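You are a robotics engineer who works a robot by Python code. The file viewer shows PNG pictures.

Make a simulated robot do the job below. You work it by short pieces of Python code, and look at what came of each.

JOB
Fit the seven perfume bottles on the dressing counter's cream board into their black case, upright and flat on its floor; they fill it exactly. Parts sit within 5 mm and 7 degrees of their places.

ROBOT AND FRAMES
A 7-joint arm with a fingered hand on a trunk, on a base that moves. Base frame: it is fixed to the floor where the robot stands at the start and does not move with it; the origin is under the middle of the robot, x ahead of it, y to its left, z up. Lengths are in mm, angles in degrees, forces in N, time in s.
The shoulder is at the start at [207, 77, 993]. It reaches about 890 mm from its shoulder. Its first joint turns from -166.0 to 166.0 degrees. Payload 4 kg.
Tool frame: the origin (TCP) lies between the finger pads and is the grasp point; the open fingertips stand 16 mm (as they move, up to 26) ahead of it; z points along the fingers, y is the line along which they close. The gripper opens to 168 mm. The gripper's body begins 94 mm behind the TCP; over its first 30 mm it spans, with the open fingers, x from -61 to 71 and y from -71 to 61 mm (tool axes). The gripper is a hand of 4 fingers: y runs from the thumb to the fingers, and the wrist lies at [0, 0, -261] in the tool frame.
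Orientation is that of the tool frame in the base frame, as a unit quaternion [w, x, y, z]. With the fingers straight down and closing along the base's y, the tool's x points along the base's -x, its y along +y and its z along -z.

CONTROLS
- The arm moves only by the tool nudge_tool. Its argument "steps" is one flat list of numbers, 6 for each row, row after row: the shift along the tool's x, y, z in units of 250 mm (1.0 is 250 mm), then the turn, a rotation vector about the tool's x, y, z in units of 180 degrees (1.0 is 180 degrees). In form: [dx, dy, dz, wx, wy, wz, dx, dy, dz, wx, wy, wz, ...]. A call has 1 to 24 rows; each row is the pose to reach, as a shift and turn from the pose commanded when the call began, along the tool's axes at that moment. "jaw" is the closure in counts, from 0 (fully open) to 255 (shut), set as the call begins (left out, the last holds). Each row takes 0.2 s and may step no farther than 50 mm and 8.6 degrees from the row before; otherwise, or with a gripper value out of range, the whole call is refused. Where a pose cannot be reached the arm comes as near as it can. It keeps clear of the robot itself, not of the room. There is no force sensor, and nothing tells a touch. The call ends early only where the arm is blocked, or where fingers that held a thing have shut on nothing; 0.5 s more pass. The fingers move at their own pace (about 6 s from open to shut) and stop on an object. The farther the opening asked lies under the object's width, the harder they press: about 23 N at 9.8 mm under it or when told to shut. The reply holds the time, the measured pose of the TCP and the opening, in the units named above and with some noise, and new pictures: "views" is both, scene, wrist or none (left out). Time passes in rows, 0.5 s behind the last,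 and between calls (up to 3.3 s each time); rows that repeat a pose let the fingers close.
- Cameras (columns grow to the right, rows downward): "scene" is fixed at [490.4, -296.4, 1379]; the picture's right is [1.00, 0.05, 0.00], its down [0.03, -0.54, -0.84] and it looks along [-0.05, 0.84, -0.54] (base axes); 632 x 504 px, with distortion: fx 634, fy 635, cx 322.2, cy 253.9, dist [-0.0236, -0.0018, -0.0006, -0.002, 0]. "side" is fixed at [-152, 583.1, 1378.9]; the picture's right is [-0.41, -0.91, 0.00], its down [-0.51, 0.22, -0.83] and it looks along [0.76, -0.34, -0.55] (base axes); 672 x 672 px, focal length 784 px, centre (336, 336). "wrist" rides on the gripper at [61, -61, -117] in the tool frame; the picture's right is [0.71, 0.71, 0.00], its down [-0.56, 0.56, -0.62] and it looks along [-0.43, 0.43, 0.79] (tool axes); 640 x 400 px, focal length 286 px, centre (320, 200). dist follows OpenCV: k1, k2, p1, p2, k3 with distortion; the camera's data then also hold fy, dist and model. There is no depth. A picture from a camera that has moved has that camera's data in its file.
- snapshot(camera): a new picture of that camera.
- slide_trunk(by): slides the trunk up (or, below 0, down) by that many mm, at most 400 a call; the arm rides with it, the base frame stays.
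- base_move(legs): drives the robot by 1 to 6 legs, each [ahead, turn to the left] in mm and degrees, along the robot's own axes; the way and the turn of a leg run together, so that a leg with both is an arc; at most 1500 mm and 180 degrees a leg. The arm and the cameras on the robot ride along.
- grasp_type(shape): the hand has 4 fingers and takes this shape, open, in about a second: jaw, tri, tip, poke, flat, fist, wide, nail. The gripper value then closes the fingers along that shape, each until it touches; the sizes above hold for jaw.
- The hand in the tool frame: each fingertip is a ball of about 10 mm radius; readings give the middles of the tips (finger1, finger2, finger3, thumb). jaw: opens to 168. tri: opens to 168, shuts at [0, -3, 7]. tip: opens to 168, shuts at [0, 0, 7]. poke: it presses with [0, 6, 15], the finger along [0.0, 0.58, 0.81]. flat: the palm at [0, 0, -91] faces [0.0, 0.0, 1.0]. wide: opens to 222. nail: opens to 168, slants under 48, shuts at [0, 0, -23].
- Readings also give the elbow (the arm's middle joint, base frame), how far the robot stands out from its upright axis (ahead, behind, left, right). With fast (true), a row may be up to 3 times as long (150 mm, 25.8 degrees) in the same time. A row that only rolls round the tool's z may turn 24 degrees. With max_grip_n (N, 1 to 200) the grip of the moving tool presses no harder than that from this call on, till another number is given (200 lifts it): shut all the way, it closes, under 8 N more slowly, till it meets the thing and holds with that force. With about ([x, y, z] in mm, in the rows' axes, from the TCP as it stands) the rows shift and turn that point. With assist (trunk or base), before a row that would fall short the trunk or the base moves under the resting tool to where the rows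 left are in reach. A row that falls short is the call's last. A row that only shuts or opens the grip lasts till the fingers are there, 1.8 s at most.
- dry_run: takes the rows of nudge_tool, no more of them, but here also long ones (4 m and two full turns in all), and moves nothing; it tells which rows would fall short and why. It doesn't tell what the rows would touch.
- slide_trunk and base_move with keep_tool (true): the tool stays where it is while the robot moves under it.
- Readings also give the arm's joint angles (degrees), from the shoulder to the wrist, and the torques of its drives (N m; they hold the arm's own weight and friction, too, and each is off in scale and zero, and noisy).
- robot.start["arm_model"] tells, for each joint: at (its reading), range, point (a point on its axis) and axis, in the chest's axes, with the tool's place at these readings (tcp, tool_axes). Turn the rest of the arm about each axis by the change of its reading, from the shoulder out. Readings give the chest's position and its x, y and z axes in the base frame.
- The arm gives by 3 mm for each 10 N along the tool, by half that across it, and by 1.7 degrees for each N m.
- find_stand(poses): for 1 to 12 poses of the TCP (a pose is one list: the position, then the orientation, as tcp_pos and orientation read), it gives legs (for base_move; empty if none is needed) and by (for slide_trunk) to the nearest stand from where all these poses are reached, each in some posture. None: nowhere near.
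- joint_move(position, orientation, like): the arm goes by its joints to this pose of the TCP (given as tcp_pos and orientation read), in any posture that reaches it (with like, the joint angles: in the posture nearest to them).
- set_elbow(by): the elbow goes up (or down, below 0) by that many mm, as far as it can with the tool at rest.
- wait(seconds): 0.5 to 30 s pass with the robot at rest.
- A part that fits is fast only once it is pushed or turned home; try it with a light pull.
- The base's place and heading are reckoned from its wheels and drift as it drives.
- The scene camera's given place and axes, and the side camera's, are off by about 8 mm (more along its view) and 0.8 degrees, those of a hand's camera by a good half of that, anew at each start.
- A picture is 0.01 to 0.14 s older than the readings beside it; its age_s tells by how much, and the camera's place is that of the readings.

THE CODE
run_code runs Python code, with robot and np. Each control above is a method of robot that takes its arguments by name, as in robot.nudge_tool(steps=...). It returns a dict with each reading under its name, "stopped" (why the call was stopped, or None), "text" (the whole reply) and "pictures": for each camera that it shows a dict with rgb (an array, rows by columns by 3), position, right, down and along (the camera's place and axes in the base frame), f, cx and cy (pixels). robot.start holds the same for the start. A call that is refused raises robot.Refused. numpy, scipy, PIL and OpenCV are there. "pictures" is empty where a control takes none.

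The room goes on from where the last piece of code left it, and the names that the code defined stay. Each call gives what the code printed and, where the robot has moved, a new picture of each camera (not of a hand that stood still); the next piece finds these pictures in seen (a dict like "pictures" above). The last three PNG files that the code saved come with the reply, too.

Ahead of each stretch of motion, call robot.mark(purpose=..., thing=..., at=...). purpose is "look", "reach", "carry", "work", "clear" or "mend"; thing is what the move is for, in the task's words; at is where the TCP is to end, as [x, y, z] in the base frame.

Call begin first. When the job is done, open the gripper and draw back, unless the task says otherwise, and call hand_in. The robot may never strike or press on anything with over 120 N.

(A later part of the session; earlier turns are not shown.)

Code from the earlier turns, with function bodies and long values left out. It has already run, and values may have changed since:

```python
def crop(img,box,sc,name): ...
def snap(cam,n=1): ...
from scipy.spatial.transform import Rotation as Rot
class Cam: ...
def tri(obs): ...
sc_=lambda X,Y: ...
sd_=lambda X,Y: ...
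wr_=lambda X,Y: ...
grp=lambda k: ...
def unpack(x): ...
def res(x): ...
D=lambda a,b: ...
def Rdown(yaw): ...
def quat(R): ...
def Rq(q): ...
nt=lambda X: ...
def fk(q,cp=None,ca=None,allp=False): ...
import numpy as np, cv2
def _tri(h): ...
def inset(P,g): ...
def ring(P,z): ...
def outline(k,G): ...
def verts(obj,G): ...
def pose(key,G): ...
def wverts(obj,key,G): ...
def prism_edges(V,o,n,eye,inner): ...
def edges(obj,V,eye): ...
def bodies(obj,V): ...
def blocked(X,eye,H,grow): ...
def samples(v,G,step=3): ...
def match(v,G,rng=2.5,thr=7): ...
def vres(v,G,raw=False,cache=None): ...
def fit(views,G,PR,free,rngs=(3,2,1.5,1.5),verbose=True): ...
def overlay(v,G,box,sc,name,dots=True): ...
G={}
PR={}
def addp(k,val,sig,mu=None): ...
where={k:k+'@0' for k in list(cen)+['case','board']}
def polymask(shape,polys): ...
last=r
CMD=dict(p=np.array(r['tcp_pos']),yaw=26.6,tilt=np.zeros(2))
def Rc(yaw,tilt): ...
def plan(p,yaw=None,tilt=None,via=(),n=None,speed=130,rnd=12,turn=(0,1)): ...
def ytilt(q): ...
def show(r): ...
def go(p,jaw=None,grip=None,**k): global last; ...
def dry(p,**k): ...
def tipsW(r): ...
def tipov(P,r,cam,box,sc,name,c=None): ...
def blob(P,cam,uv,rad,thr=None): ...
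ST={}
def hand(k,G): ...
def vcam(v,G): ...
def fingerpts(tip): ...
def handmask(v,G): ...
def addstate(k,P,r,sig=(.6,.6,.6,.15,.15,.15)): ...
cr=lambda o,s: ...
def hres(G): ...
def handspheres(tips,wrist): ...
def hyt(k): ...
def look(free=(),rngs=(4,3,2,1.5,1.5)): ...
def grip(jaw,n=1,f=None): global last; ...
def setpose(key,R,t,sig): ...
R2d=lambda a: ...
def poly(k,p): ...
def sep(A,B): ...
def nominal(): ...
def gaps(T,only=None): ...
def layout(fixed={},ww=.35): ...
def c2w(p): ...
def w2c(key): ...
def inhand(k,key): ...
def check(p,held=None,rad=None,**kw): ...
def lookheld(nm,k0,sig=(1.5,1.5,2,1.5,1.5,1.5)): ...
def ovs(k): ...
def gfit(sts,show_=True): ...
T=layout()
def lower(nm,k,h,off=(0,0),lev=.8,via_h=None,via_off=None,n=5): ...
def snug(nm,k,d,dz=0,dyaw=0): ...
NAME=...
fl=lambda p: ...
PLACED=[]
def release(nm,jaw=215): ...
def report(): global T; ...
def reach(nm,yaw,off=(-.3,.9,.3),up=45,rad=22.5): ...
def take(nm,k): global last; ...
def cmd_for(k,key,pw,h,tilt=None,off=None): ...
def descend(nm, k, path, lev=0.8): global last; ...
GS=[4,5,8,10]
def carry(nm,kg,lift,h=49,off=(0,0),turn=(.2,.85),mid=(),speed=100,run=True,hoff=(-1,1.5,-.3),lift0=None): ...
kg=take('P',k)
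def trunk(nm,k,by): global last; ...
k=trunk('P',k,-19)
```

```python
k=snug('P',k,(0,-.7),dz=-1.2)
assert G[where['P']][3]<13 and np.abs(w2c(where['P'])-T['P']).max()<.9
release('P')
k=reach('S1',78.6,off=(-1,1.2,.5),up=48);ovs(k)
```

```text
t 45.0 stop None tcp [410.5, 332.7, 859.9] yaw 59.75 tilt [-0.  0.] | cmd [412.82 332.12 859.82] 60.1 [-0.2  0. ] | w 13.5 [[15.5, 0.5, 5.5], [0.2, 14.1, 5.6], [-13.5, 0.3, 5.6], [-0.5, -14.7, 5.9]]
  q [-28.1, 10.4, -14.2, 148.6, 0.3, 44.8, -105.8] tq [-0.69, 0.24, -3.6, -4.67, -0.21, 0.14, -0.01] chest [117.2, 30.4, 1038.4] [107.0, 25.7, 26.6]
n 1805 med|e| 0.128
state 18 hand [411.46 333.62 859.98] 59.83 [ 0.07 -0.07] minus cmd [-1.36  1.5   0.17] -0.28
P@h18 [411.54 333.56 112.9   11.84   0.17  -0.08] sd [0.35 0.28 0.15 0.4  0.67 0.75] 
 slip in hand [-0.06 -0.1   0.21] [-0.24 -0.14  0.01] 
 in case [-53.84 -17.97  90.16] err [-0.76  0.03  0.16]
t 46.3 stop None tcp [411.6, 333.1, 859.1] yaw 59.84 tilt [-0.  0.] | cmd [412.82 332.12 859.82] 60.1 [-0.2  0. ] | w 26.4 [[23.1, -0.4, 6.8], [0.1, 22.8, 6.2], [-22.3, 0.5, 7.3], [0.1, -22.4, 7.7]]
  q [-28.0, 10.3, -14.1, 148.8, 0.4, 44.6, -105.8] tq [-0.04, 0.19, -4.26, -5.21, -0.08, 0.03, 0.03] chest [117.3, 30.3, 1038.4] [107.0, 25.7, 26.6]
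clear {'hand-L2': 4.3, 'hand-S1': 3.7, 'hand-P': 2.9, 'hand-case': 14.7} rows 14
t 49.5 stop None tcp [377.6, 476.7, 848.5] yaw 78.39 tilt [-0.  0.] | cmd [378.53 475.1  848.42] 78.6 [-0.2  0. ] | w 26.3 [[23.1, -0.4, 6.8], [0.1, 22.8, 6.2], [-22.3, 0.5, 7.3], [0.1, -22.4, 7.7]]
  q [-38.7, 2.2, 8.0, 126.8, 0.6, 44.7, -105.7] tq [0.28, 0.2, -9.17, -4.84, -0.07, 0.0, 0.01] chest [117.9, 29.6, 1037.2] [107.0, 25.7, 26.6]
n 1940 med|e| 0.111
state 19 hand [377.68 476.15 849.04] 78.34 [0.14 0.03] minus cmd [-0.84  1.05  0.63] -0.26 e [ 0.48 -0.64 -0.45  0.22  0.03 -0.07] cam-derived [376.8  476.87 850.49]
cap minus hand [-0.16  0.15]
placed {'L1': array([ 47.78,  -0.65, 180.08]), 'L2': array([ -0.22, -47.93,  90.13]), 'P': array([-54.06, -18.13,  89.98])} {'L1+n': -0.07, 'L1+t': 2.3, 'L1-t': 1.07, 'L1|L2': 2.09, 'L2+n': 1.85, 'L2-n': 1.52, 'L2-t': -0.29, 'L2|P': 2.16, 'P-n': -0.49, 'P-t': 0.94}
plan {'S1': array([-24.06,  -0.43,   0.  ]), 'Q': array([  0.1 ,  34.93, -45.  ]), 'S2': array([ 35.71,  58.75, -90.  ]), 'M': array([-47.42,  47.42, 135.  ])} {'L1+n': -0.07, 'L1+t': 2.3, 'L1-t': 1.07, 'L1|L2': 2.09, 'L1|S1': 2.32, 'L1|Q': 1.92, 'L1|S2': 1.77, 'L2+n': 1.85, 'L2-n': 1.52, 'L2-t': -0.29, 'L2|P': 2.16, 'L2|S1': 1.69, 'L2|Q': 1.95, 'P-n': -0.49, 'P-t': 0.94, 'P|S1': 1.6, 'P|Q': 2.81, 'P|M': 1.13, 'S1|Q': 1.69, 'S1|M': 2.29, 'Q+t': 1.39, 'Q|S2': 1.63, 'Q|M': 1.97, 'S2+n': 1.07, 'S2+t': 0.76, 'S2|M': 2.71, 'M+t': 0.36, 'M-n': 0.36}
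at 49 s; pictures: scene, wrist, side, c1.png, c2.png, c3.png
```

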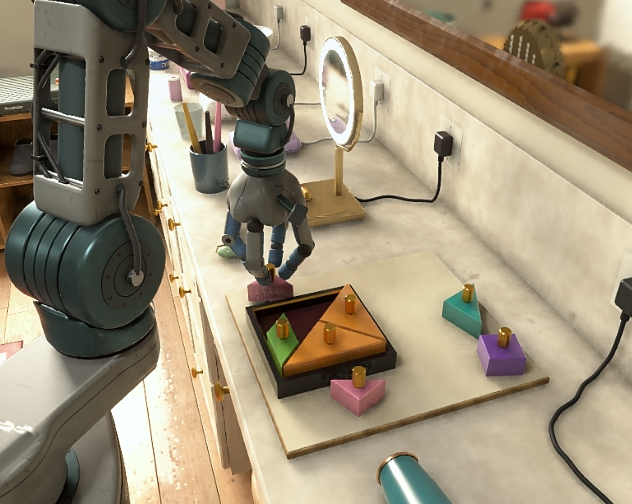

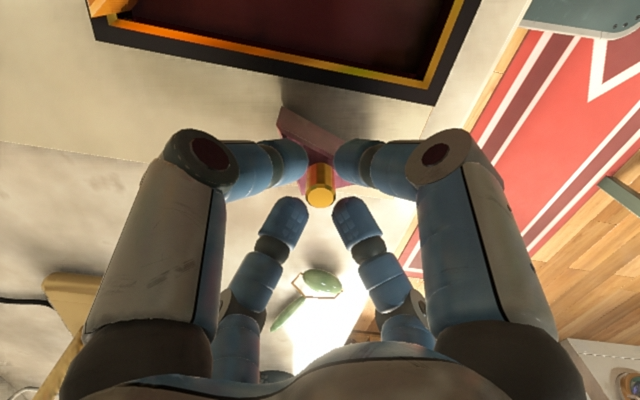

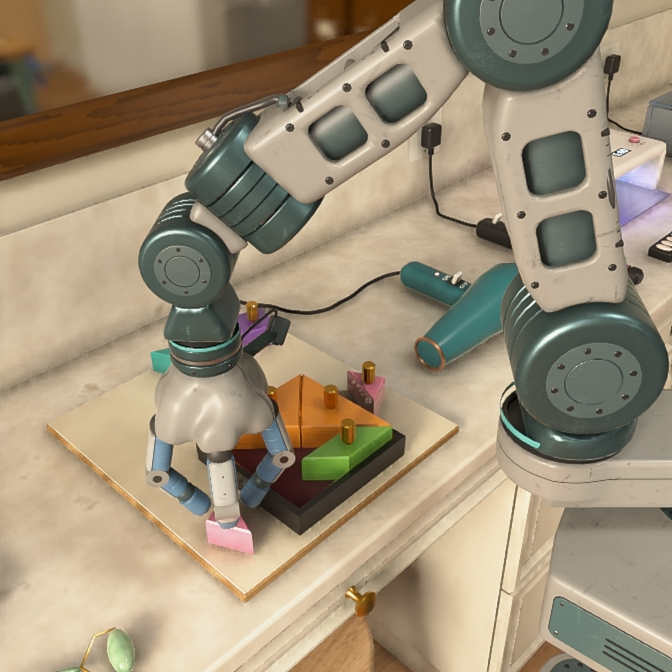

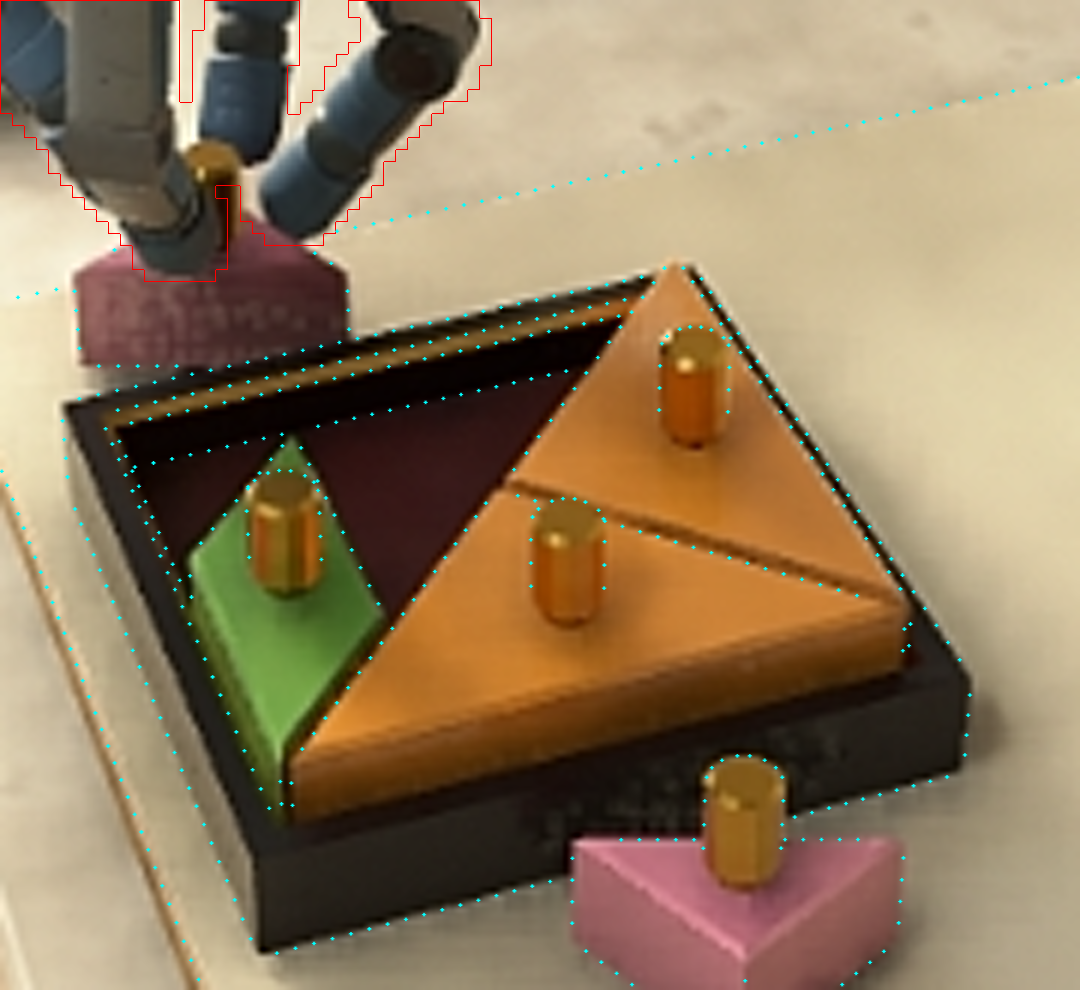

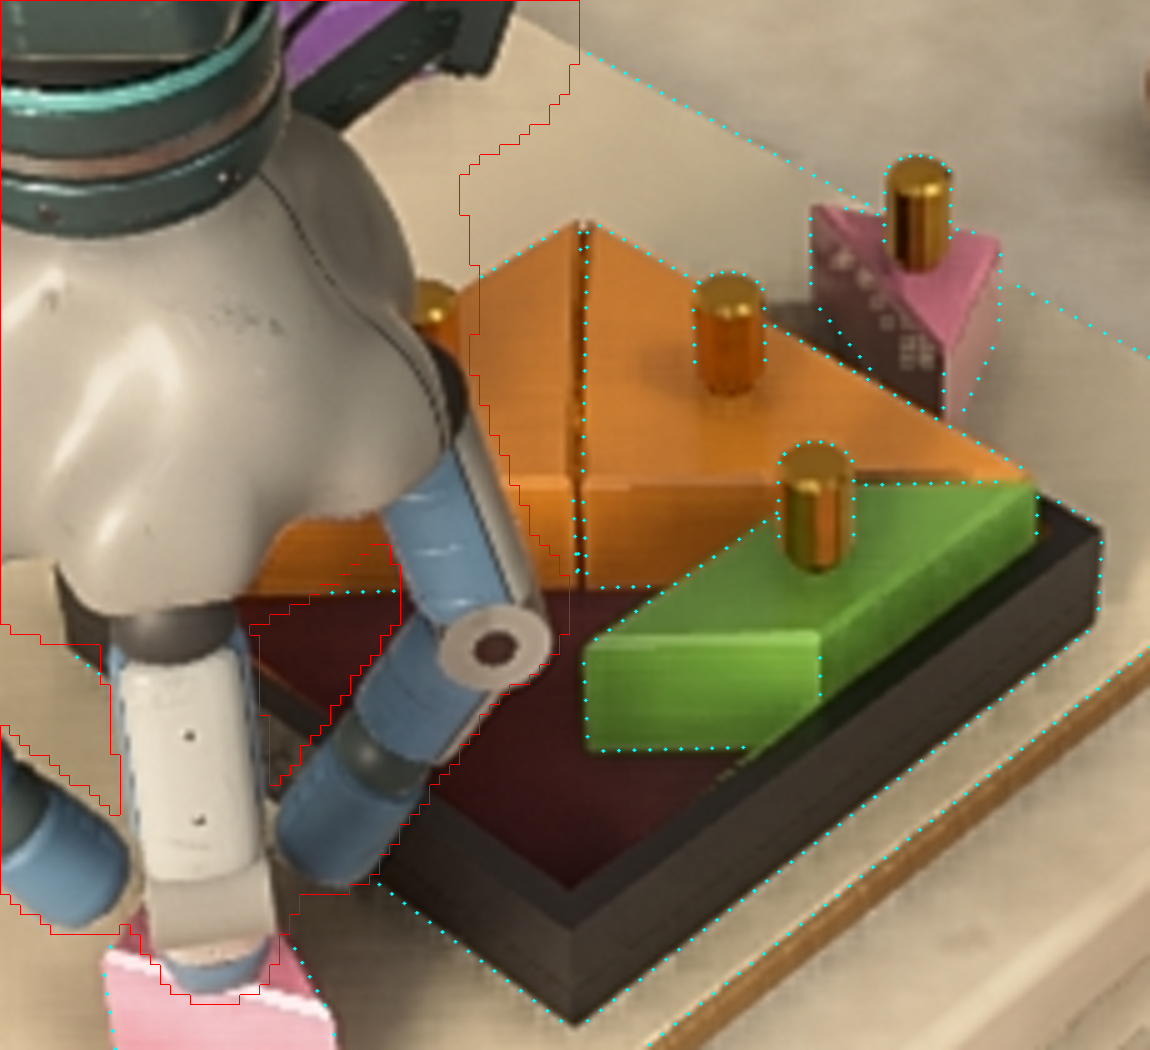

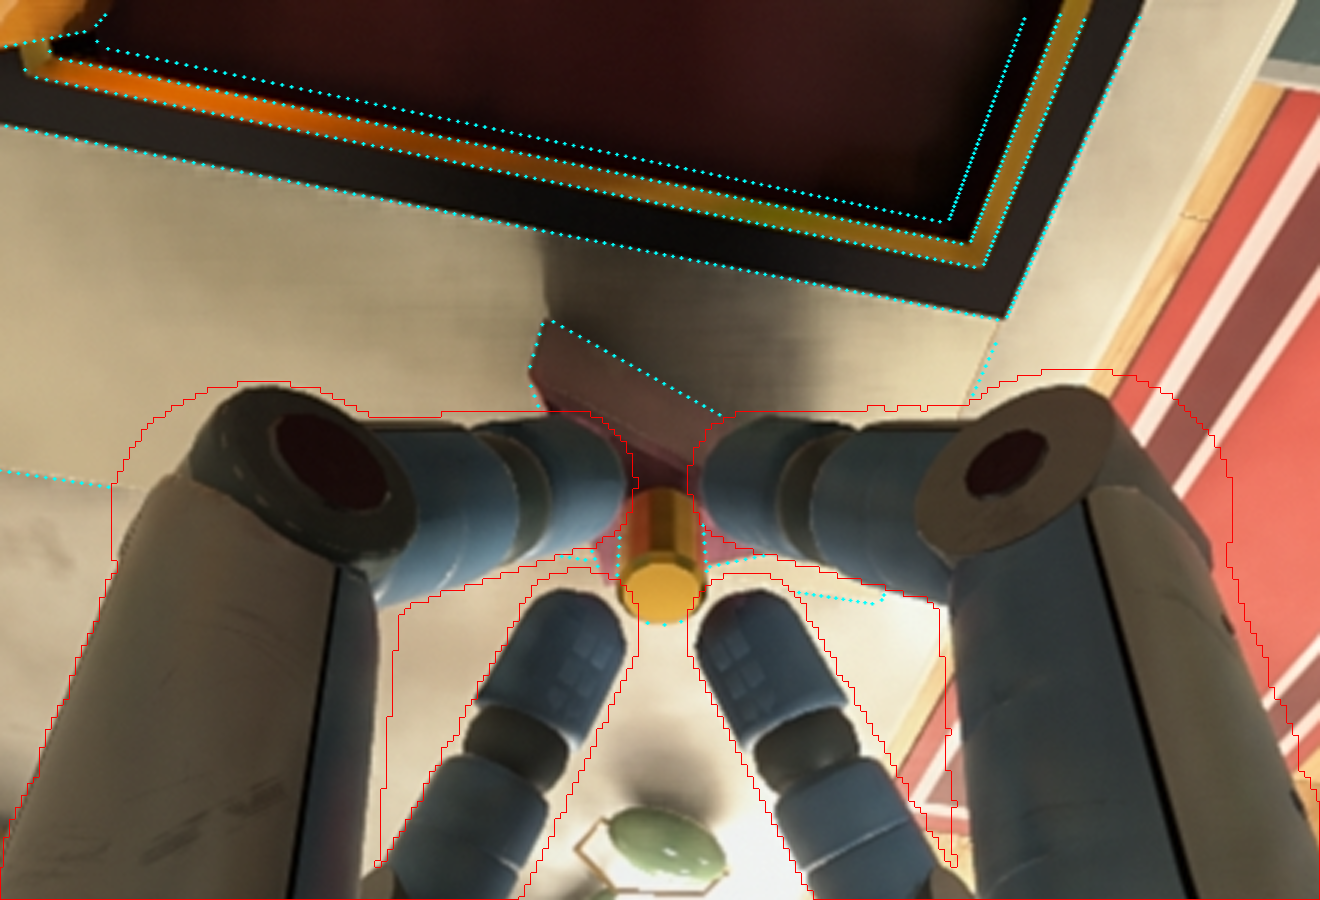

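```python
def casecheck(k):
    addp('case@t',G['case@0'],[3,3,2,0,0,0]);vs=[dict(v,objs=dict(v['objs'],case='case@t')) for v in ST[k]['V'][:2]]
    fit(vs,G,PR,['case@t'],verbose=False);print('case shift',(G['case@t']-G['case@0'])[:3])
casecheck(0);casecheck(k)
GS+=[13,15,k];gfit(GS);report()
kg=take('S1',k)
k=carry('S1',kg,56,off=(.2,1),turn=(.15,.7))
```

```text
case shift [-0.04 -0.02 -0.02]
case shift [0.05 0.02 0.01]
n 19322 med|e| 0.107
L [140.14] [0.9]
g [0.43] [0.15]
zb [794.16] [1.96]
ps [32.74  2.78  1.12] [0.19 0.2  0.05]
cap [ 7.79 24.89] [0.02 0.19]
cs [80.72 27.93 73.26 70.75 25.31 12.  ] [0.09 0.07 0.08 0.08 0.07 0.05]
eb [0.18 0.46 0.57] [0.03 0.04 0.04]
d_wrist [-0.54 -2.06 -1.26 -0.18  0.11 -0.07] [0.13 1.19 1.54 0.05 0.05 0.06]
d_scene [ 7.06  1.42  2.54 -0.14 -0.03  0.24] [0.85 1.66 1.39 0.02 0.05 0.03]
d_side [ -1.58  -0.31 -10.21   0.14  -0.74   0.4 ] [0.69 1.63 1.37 0.02 0.05 0.04]
case@0 [454.12 371.03  22.76   0.     0.     0.  ] [0.21 0.21 0.06 0.   0.   0.  ]
placed {'L1': array([ 47.79,  -0.51, 179.95]), 'L2': array([ -0.16, -47.84,  90.1 ]), 'P': array([-54.04, -18.06,  89.94])} {'L1+n': -0.04, 'L1+t': 2.21, 'L1-t': 1.16, 'L1|L2': 1.97, 'L2+n': 1.8, 'L2-n': 1.57, 'L2-t': -0.16, 'L2|P': 2.2, 'P-n': -0.46, 'P-t': 1.11}
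plan {'S1': array([-24.03,  -0.37,   0.  ]), 'Q': array([  0.09,  35.01, -45.  ]), 'S2': array([ 35.73,  58.76, -90.  ]), 'M': array([-47.42,  47.42, 135.  ])} {'L1+n': -0.04, 'L1+t': 2.21, 'L1-t': 1.16, 'L1|L2': 1.97, 'L1|S1': 2.17, 'L1|Q': 1.89, 'L1|S2': 1.77, 'L2+n': 1.8, 'L2-n': 1.57, 'L2-t': -0.16, 'L2|P': 2.2, 'L2|S1': 1.7, 'L2|Q': 1.9, 'P-n': -0.46, 'P-t': 1.11, 'P|S1': 1.61, 'P|Q': 2.89, 'P|M': 1.14, 'S1|Q': 1.69, 'S1|M': 2.26, 'Q+t': 1.35, 'Q|S2': 1.62, 'Q|M': 1.95, 'S2+n': 1.05, 'S2+t': 0.75, 'S2|M': 2.71, 'M+t': 0.37, 'M-n': 0.37}
t 50.6 stop None tcp [377.6, 476.5, 848.4] yaw 78.39 tilt [-0.07  0.09] | cmd [378.53 475.1  848.42] 78.6 [-0.2  0. ] | w 10.2 [[14.7, -0.7, 6.0], [-0.1, 15.9, 7.7], [-15.2, -0.3, 5.0], [0.0, -14.1, 6.1]]
  q [-38.7, 2.2, 8.0, 126.9, 0.6, 44.7, -105.7] tq [-0.27, 0.12, -9.05, -5.12, -0.06, 0.01, 0.06] chest [117.9, 29.7, 1037.2] [107.0, 25.7, 26.6]
n 1921 med|e| 0.103
state 20 hand [377.58 476.19 849.03] 78.34 [-0.04  0.06] minus cmd [-0.94  1.1   0.62] -0.26 e [ 0.38 -0.43 -0.36  0.09  0.02 -0.06] cam-derived [376.8  476.74 850.37]
[377.37 476.31  91.92   0.49  -0.81  -1.38] [-0.04 -0.14 -0.89  0.49 -0.81 -1.38]
[432.7  360.79 897.84] 9.431229565619901
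clear {'part-L1': 7.0, 'part-L2': 6.7, 'part-P': 8.2} rows 24
floor: every row is in reach
t 55.6 stop None tcp [430.4, 362.0, 898.4] yaw 9.64 tilt [-0.11 -0.01] | cmd [432.7  360.79 897.84] 9.43 [-0.2  0. ] | w 10.4 [[14.7, -0.7, 6.0], [-0.1, 15.9, 7.7], [-15.2, -0.3, 5.0], [0.0, -14.1, 6.1]]
  q [-36.4, 22.5, -10.3, 136.1, 0.4, 53.7, -59.3] tq [0.24, 0.29, -5.58, -5.58, -0.04, 0.01, 0.0] chest [118.2, 30.8, 1037.8] [107.0, 25.7, 26.6]
n 2174 med|e| 0.147
state 21 hand [430.9  363.12 898.06] 9.53 [-0.29  0.17] minus cmd [-1.8   2.34  0.22] 0.1
S1@h21 [430.87 363.07  22.81  49.61  -1.74  -0.14] sd [0.19 0.3  0.28 0.32 0.66 0.52] 
 slip in hand [-0.05  0.02 -0.09] [-0.1  -0.53  0.3 ] 
 in case [-24.52   1.65   0.05] err [-0.49  2.02  0.05]
at 56 s; pictures: scene, wrist, side, c1.png, c2.png, c3.png
```

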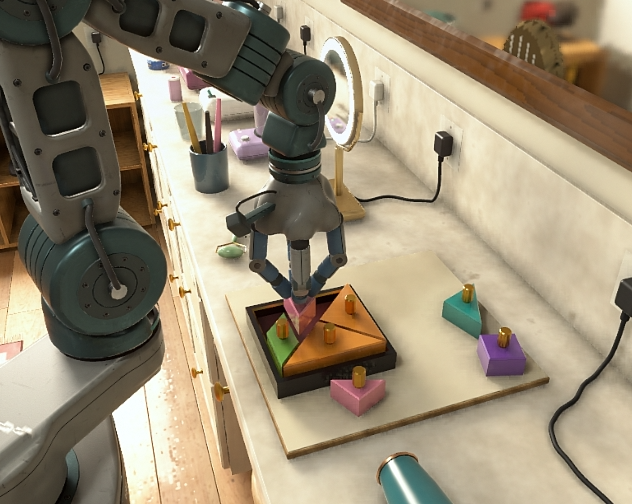

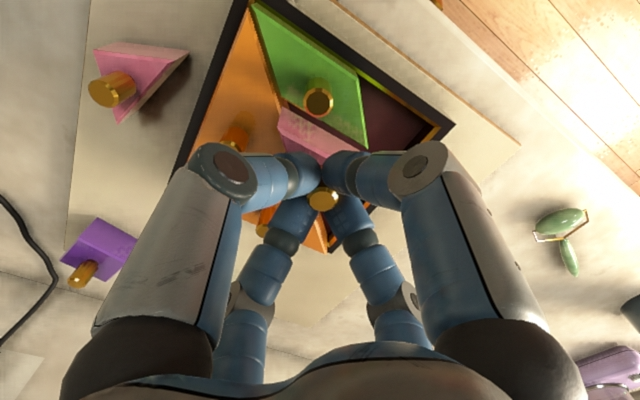

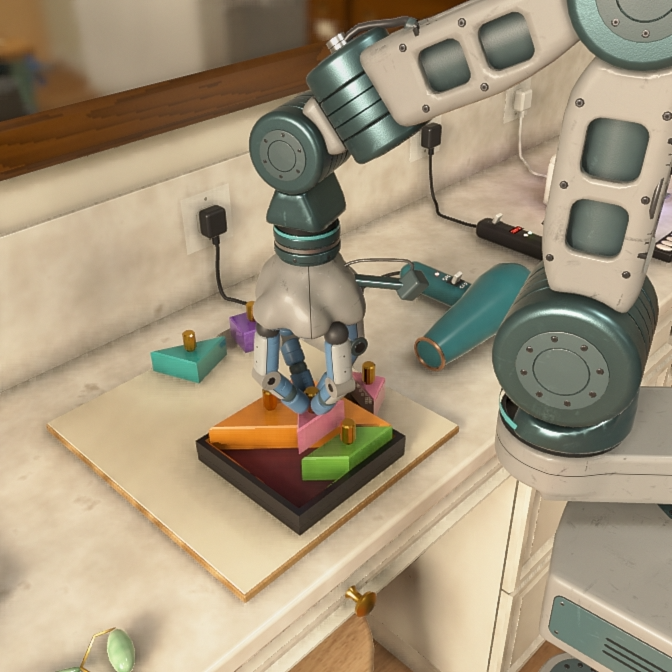

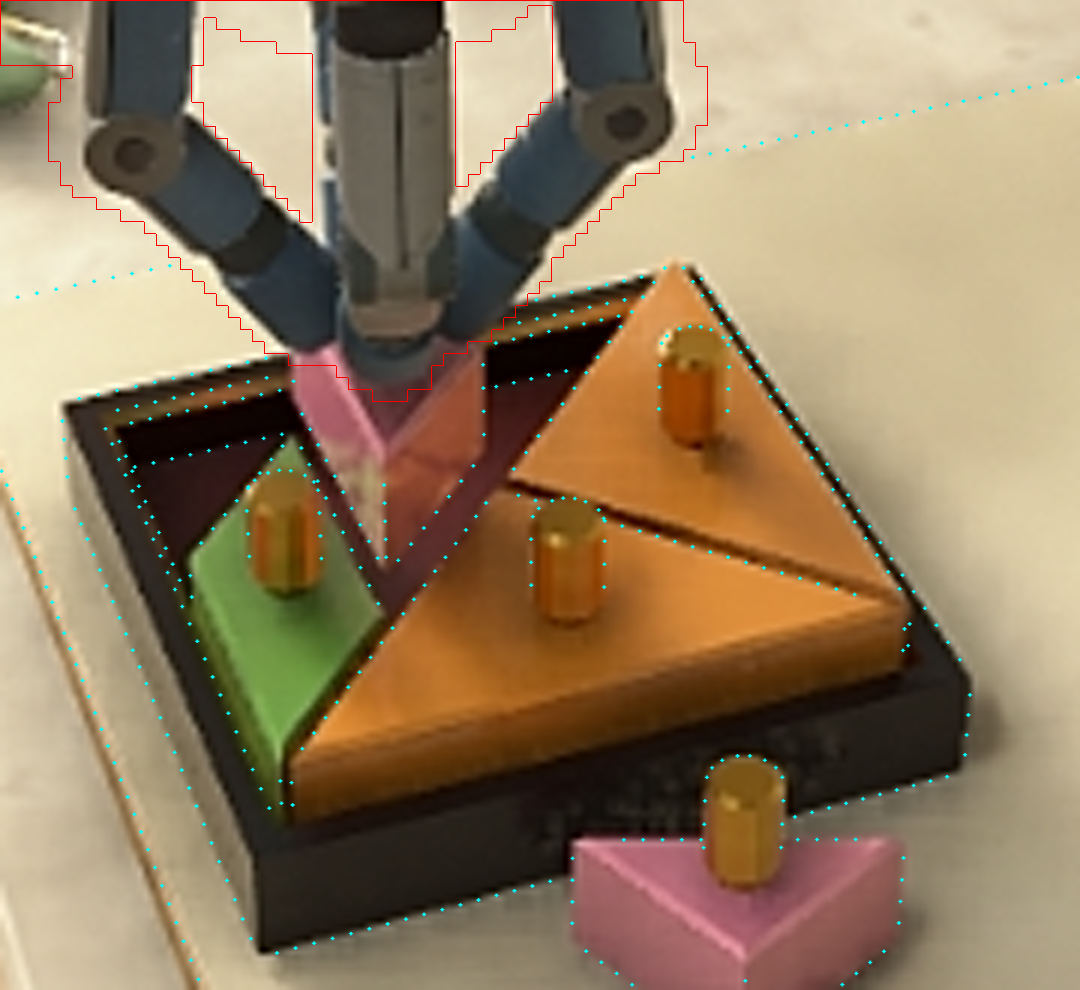

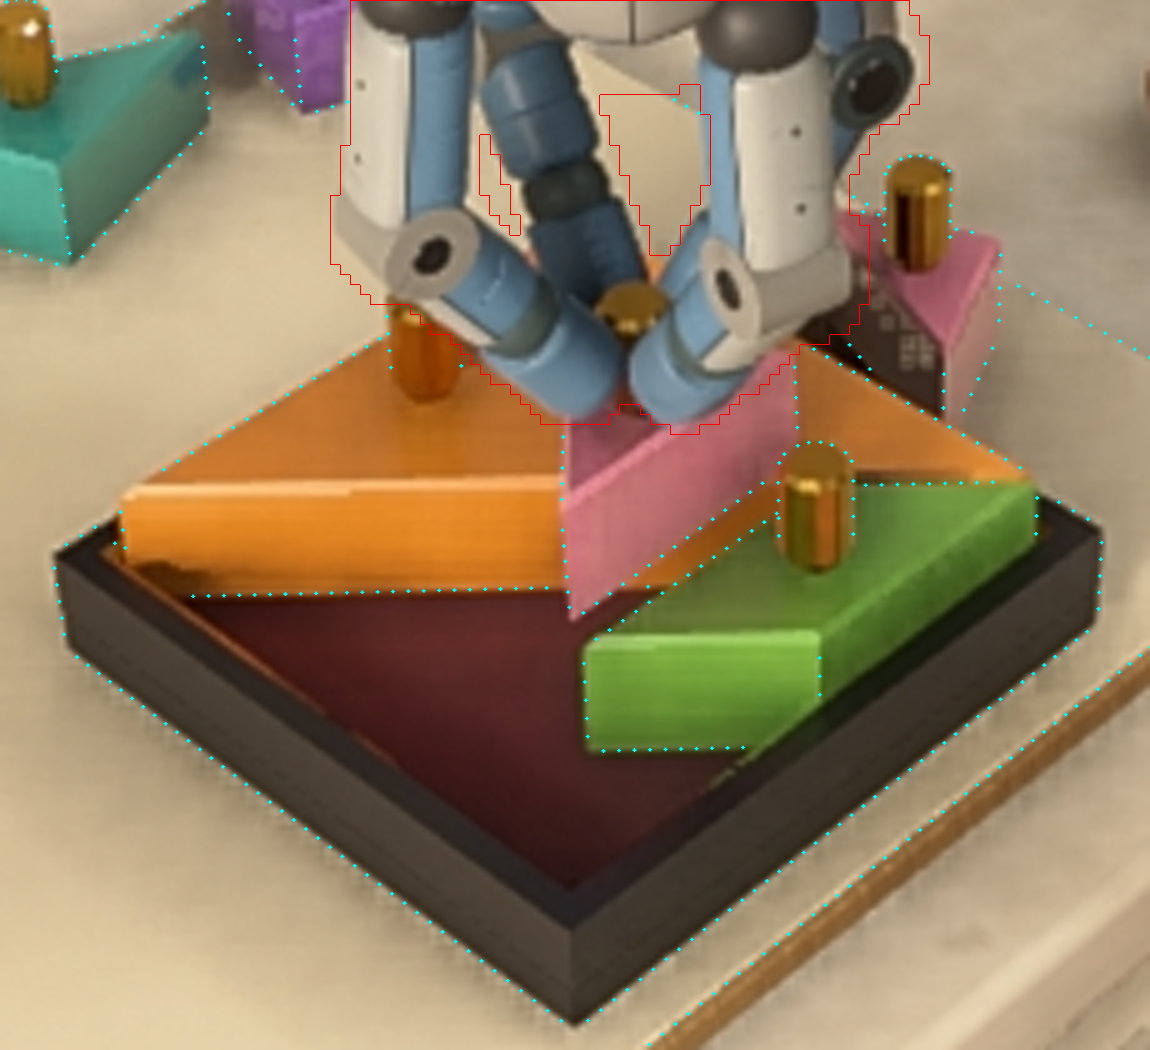

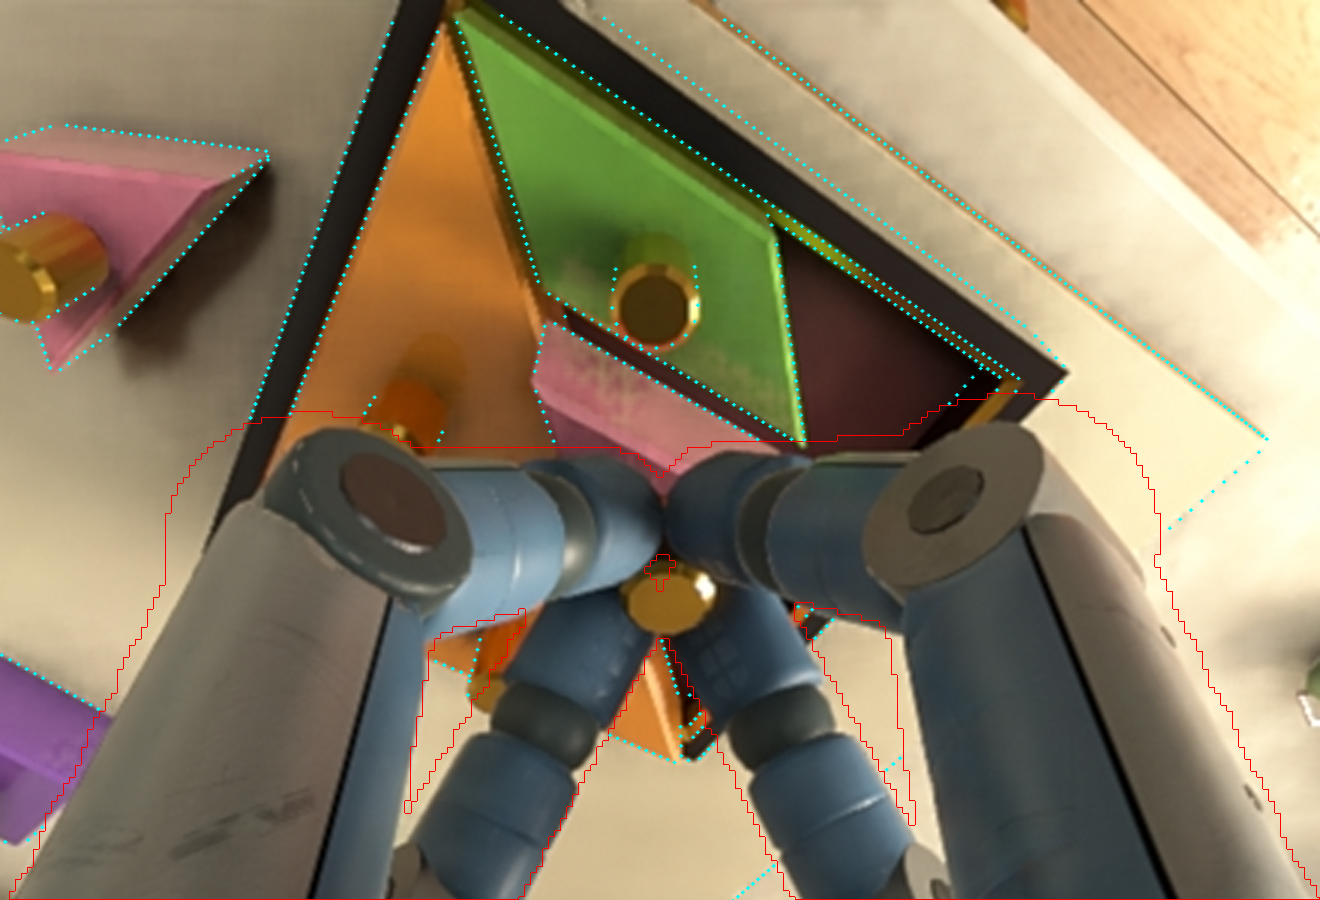

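```python
tg,yw=cmd_for(k,where['S1'],c2w(T['S1']),12,off=(0,0,0));check(tg,'S1',rad=22.5,yaw=yw);check(tg,'S1',rad=20.5,yaw=yw)
k=descend('S1',k,[(48.5,0,1.6),(46,.2,1.2),(42,.2,1),(36,.2,.8),(30,.1,.5),(25,0,.3),(20,0,.1),(16,0,0),(14,0,0)])
```

```text
clear {'hand-L1': 6.7, 'part-L1': 4.2, 'hand-L2': 4.5, 'part-L2': 3.7, 'hand-P': 4.6, 'part-P': 0.9} rows 4
clear {'hand-L1': 7.4, 'part-L1': 4.2, 'hand-L2': 4.5, 'part-L2': 3.7, 'hand-P': 4.6, 'part-P': 0.9} rows 4
t 57.8 stop None tcp [432.4, 359.7, 861.4] yaw 9.53 tilt [1.49 0.12] | cmd [434.04 357.8  862.22] 9.38 [1.19 0.11] | w 10.5 [[14.7, -0.7, 6.0], [-0.1, 15.9, 7.7], [-15.2, -0.3, 5.0], [0.0, -14.1, 6.1]]
  q [-35.0, 22.9, -6.9, 141.4, -1.6, 43.9, -59.7] tq [-0.46, 0.28, -6.12, -5.03, -0.06, -0.02, 0.05] chest [118.2, 30.8, 1037.8] [107.0, 25.7, 26.6]
n 2022 med|e| 0.149
state 22 hand [431.34 359.72 861.63] 9.5 [1.39 0.16] minus cmd [-2.69  1.92 -0.59] 0.12
S1@h22 [430.52 361.61  23.11  13.4   -0.12  -0.52] sd [0.5  0.59 0.9  0.98 0.8  0.9 ] 
 slip in hand [ 0.73  0.48 -0.19] [ 0.13 -0.35 -0.35] 
 in case [-25.41   0.44   0.36] err [-1.38  0.8   0.36]
{'L1|S1': 3.83, 'L2|S1': 3.14, 'P|S1': 0.02}
at 58 s; pictures: scene, wrist, side
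```

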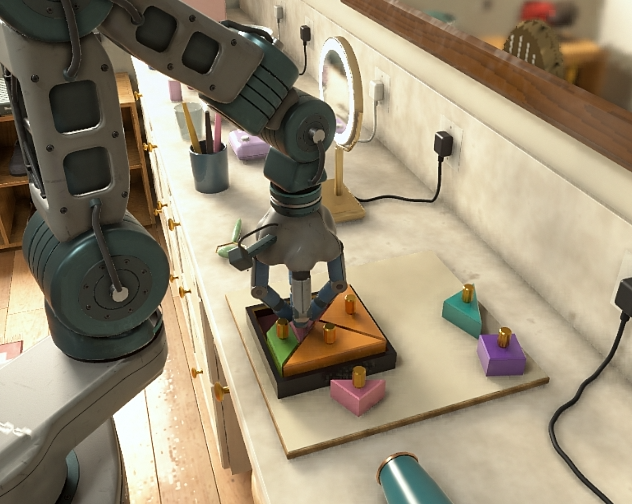

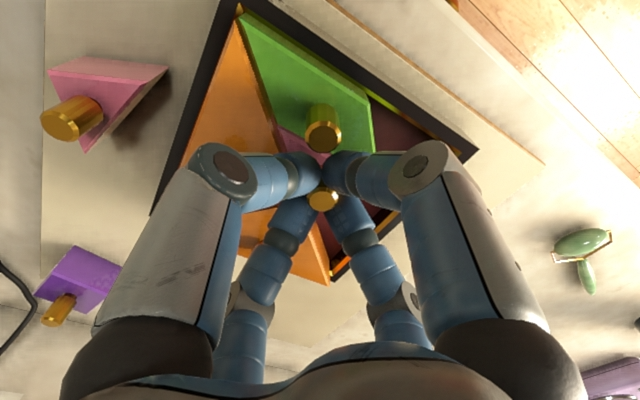

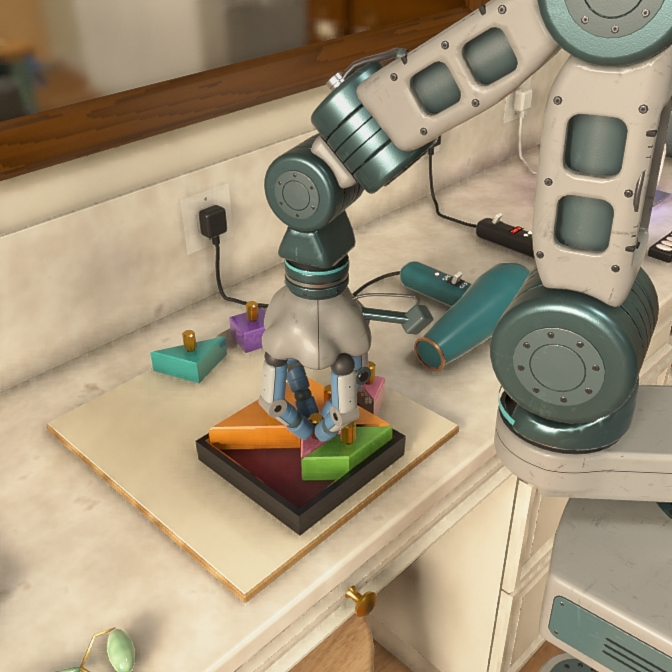

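```python
def noslip(nm,k0,k):
    Ri,ti=inhand(k0,'%s@h%d'%(nm,k0));Rh,ph=hand(k,G);setpose(nm+'@ns',Rh@Ri,ph+Rh@ti,1);print('no slip:',G[nm+'@ns'],'err',w2c(nm+'@ns')-T[nm]);return w2c(nm+'@ns')-T[nm]
noslip('S1',21,22)
def cmpw(k0,k1,name='c1.png'):
    a=ST[k0]['V'][2]['pic']['rgb'];b=ST[k1]['V'][2]['pic']['rgb']
    crop(np.hstack([a[90:220,260:380],b[90:220,260:380]]),(0,0,240,130),6,name)
cmpw(21,22);overlay(ST[k]['V'][1],G,(260,390,380,490),9,'c2.png');overlay(ST[k]['V'][2],G,(240,80,400,220),7,'c3.png')
```

```text
no slip: [431.32 361.26  22.77  13.2   -0.05  -0.14] err [-0.78  0.17  0.01]
at 58 s; pictures: c1.png, c2.png, c3.png
```

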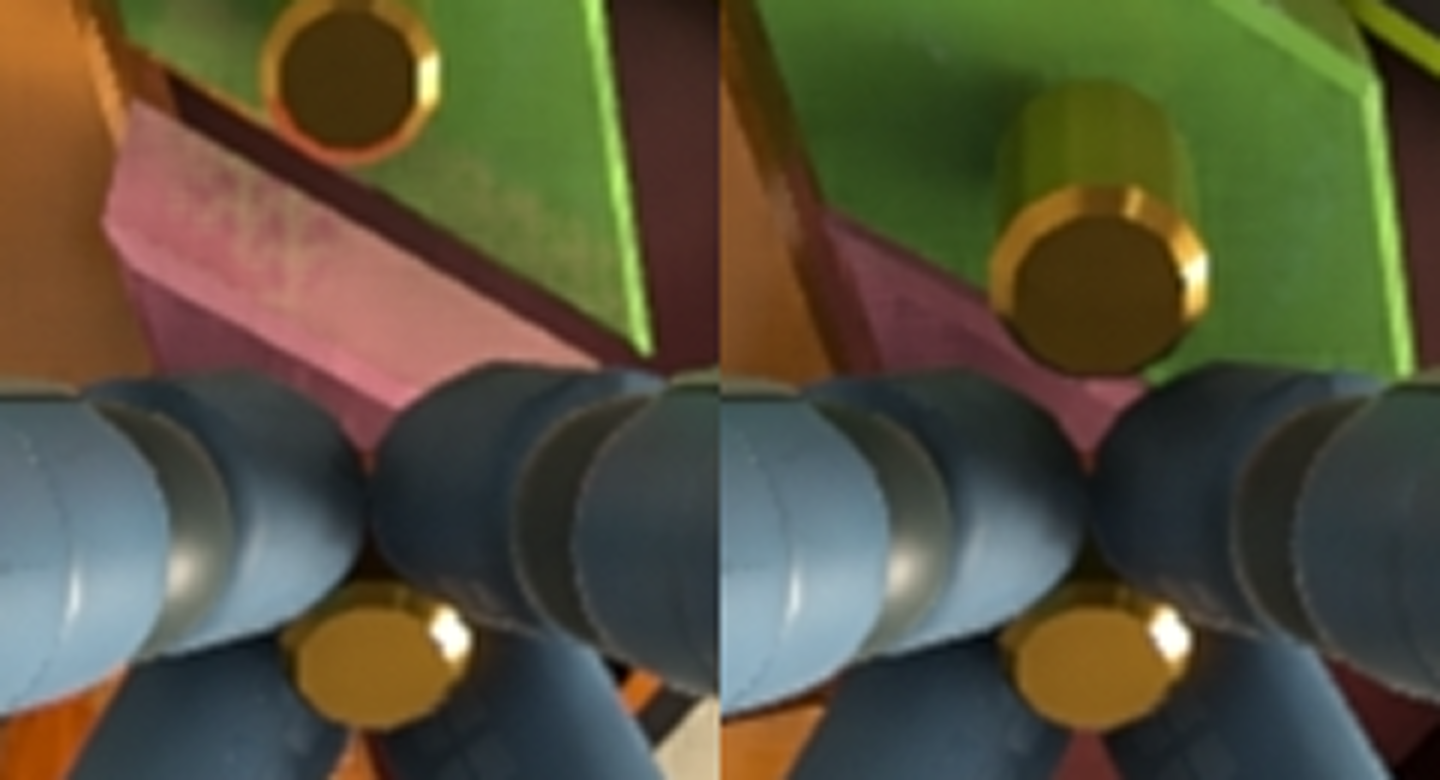

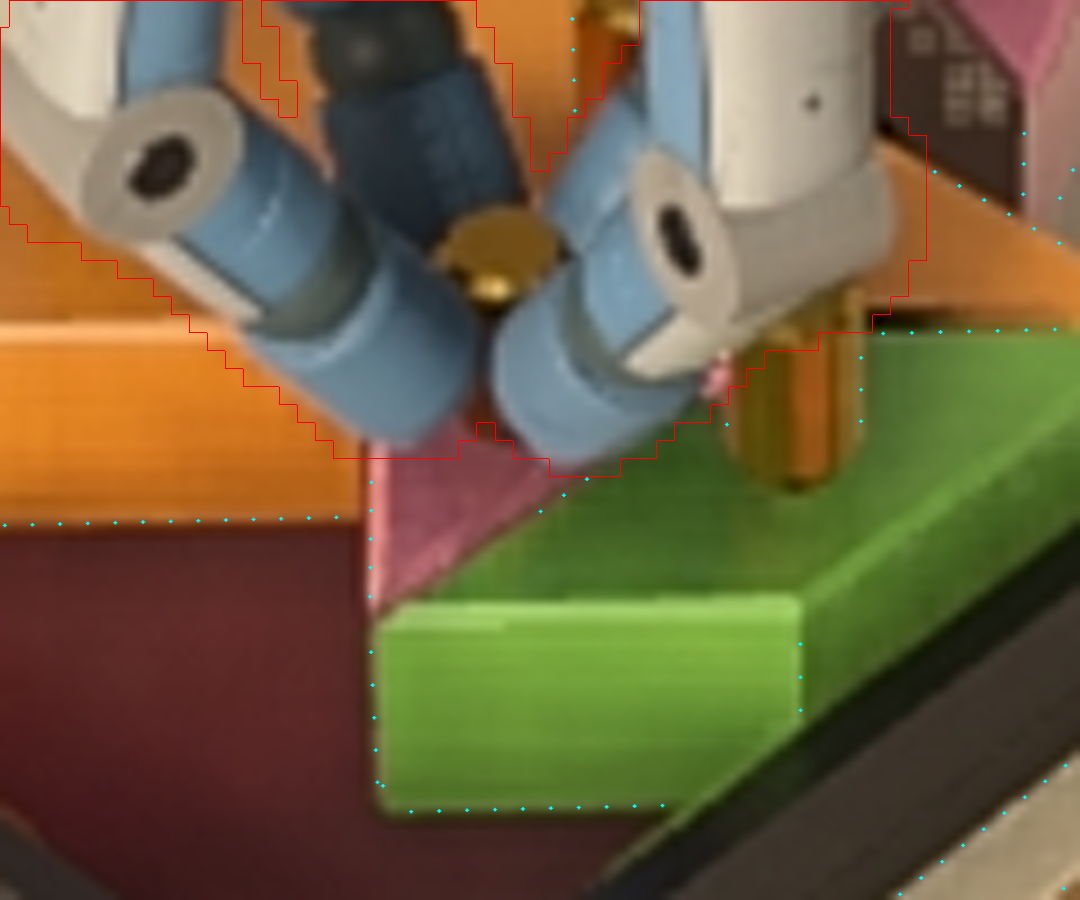

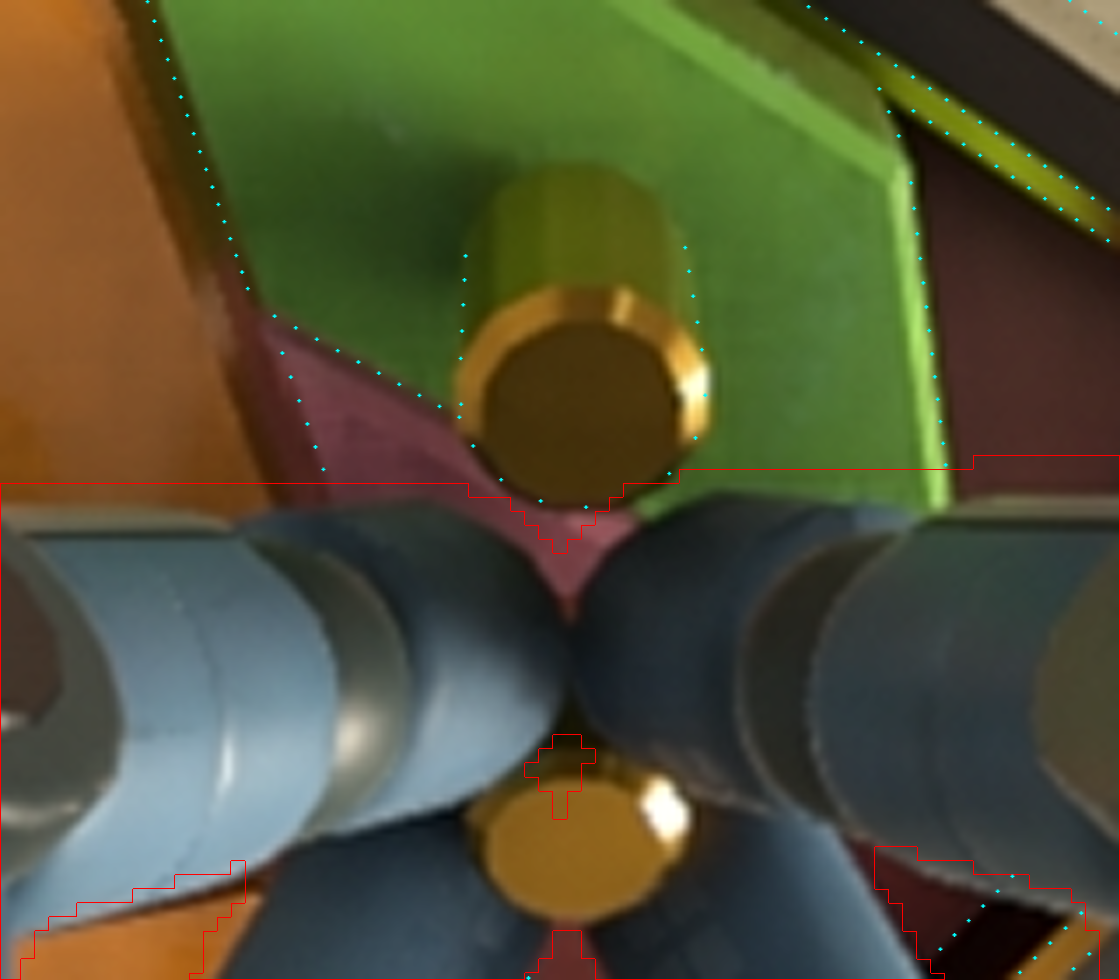

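```python
G['S1@h22'][:]=G['S1@ns']
def snug(nm,k,d,dz=0,dyaw=0,sig=(.3,.3,.4,.3,.3,.3)):
    go(CMD['p']+np.r_[R2d(G[where['case']][2])@np.array(d),dz],yaw=CMD['yaw']+dyaw,n=2)
    return lookheld(nm,k,sig=sig)
def lookheld(nm,k0,sig=(1.5,1.5,2,1.5,1.5,1.5)):
    Ri,ti=inhand(k0,where[nm]);k=max(ST)+1;key='%s@h%d'%(nm,k);where[nm]=key
    P={c:snap(c,2) for c in('scene','side','wrist')};addstate(k,P,last);Rh,ph=hand(k,G);setpose(key,Rh@Ri,ph+Rh@ti,sig)
    fit([dict(ST[k]['V'][2],skip=[nm])],G,PR,['e_%d'%k],rngs=(4,3,2,1.5),verbose=False);Rh,ph=hand(k,G);setpose(key,Rh@Ri,ph+Rh@ti,sig)
    print('no slip: err',w2c(key)-T[nm],'h,tilt',G[key][3:])
    SD=fit(ST[k]['V'],G,PR,['e_%d'%k,key],rngs=(4,3,2,1.5,1.5) if sig[0]>1.2 else (2,1.5,1.5))
    p,y,t=hyt(k);print('state',k,'hand',p,round(y,2),t,'minus cmd',p-CMD['p'],round(y-CMD['yaw'],2))
    R2_,t2=inhand(k,key);print(key,G[key],'sd',SD[key],'\n slip in hand',t2-ti,np.degrees(Rot.from_matrix(R2_@Ri.T).as_rotvec()),'\n in case',w2c(key),'err',w2c(key)-T[nm])
    return k
k=snug('S1',k,(.1,-1),dz=-1.7)
assert G[where['S1']][3]<13 and np.abs(w2c(where['S1'])-T['S1']).max()<1.7
release('S1')
k=reach('Q',50,off=(-1.6,1.3,.3),up=50);ovs(k)
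```

```text
t 58.5 stop None tcp [433.0, 358.5, 859.5] yaw 9.53 tilt [1.6  0.13] | cmd [434.51 356.92 860.52] 9.38 [1.19 0.11] | w 10.5 [[14.7, -0.7, 6.0], [-0.1, 15.9, 7.7], [-15.2, -0.3, 5.0], [0.0, -14.1, 6.1]]
  q [-34.8, 22.9, -6.6, 141.3, -1.6, 43.6, -59.9] tq [0.16, 0.11, -5.92, -5.42, -0.19, 0.04, 0.02] chest [118.4, 30.9, 1037.8] [107.0, 25.7, 26.6]
no slip: err [ 0.54 -0.92  0.02] h,tilt [12.08 -0.02 -0.16]
n 2023 med|e| 0.149
state 23 hand [432.97 359.18 860.5 ] 9.5 [1.42 0.15] minus cmd [-1.54  2.26 -0.01] 0.12
S1@h23 [432.73 360.79  22.65  12.02  -0.01  -0.28] sd [0.24 0.23 0.36 0.3  0.29 0.29] 
 slip in hand [0.23 0.07 0.06] [ 0.02 -0.12  0.12] 
 in case [-23.69  -1.17  -0.1 ] err [ 0.34 -0.8  -0.1 ]
t 59.5 stop None tcp [433.3, 358.0, 859.8] yaw 9.53 tilt [1.6  0.13] | cmd [434.51 356.92 860.52] 9.38 [1.19 0.11] | w 26.7 [[22.8, -0.1, 7.1], [0.0, 23.1, 6.7], [-22.7, 0.0, 5.9], [0.1, -23.1, 6.9]]
  q [-34.7, 22.9, -6.6, 141.3, -1.6, 43.7, -60.0] tq [-0.15, 0.2, -5.73, -5.11, -0.14, 0.05, 0.03] chest [118.2, 30.8, 1037.8] [107.0, 25.7, 26.6]
clear {'hand-L1': 9.0, 'hand-L2': 4.1, 'hand-S1': 0.9, 'hand-Q': 2.4, 'hand-P': 1.7} rows 19
Traceback (most recent call last):
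  File "code31", line 18, in <module>
    k=reach('Q',50,off=(-1.6,1.3,.3),up=50);ovs(k)
  File "code20", line 16, in reach
    assert c>1 and tx.startswith('every'),tx
           ^^^^^^^^^^^^^^^^^^^^^^^^^^^^^^
AssertionError: every row is in reach
fingertips at the last pose, as now bent (base frame): [[684.0, 326.0, 841.0], [681.0, 358.0, 842.0], [713.0, 361.0, 843.0], [716.0, 328.0, 842.0]]
at 60 s; pictures: scene, wrist, side
```

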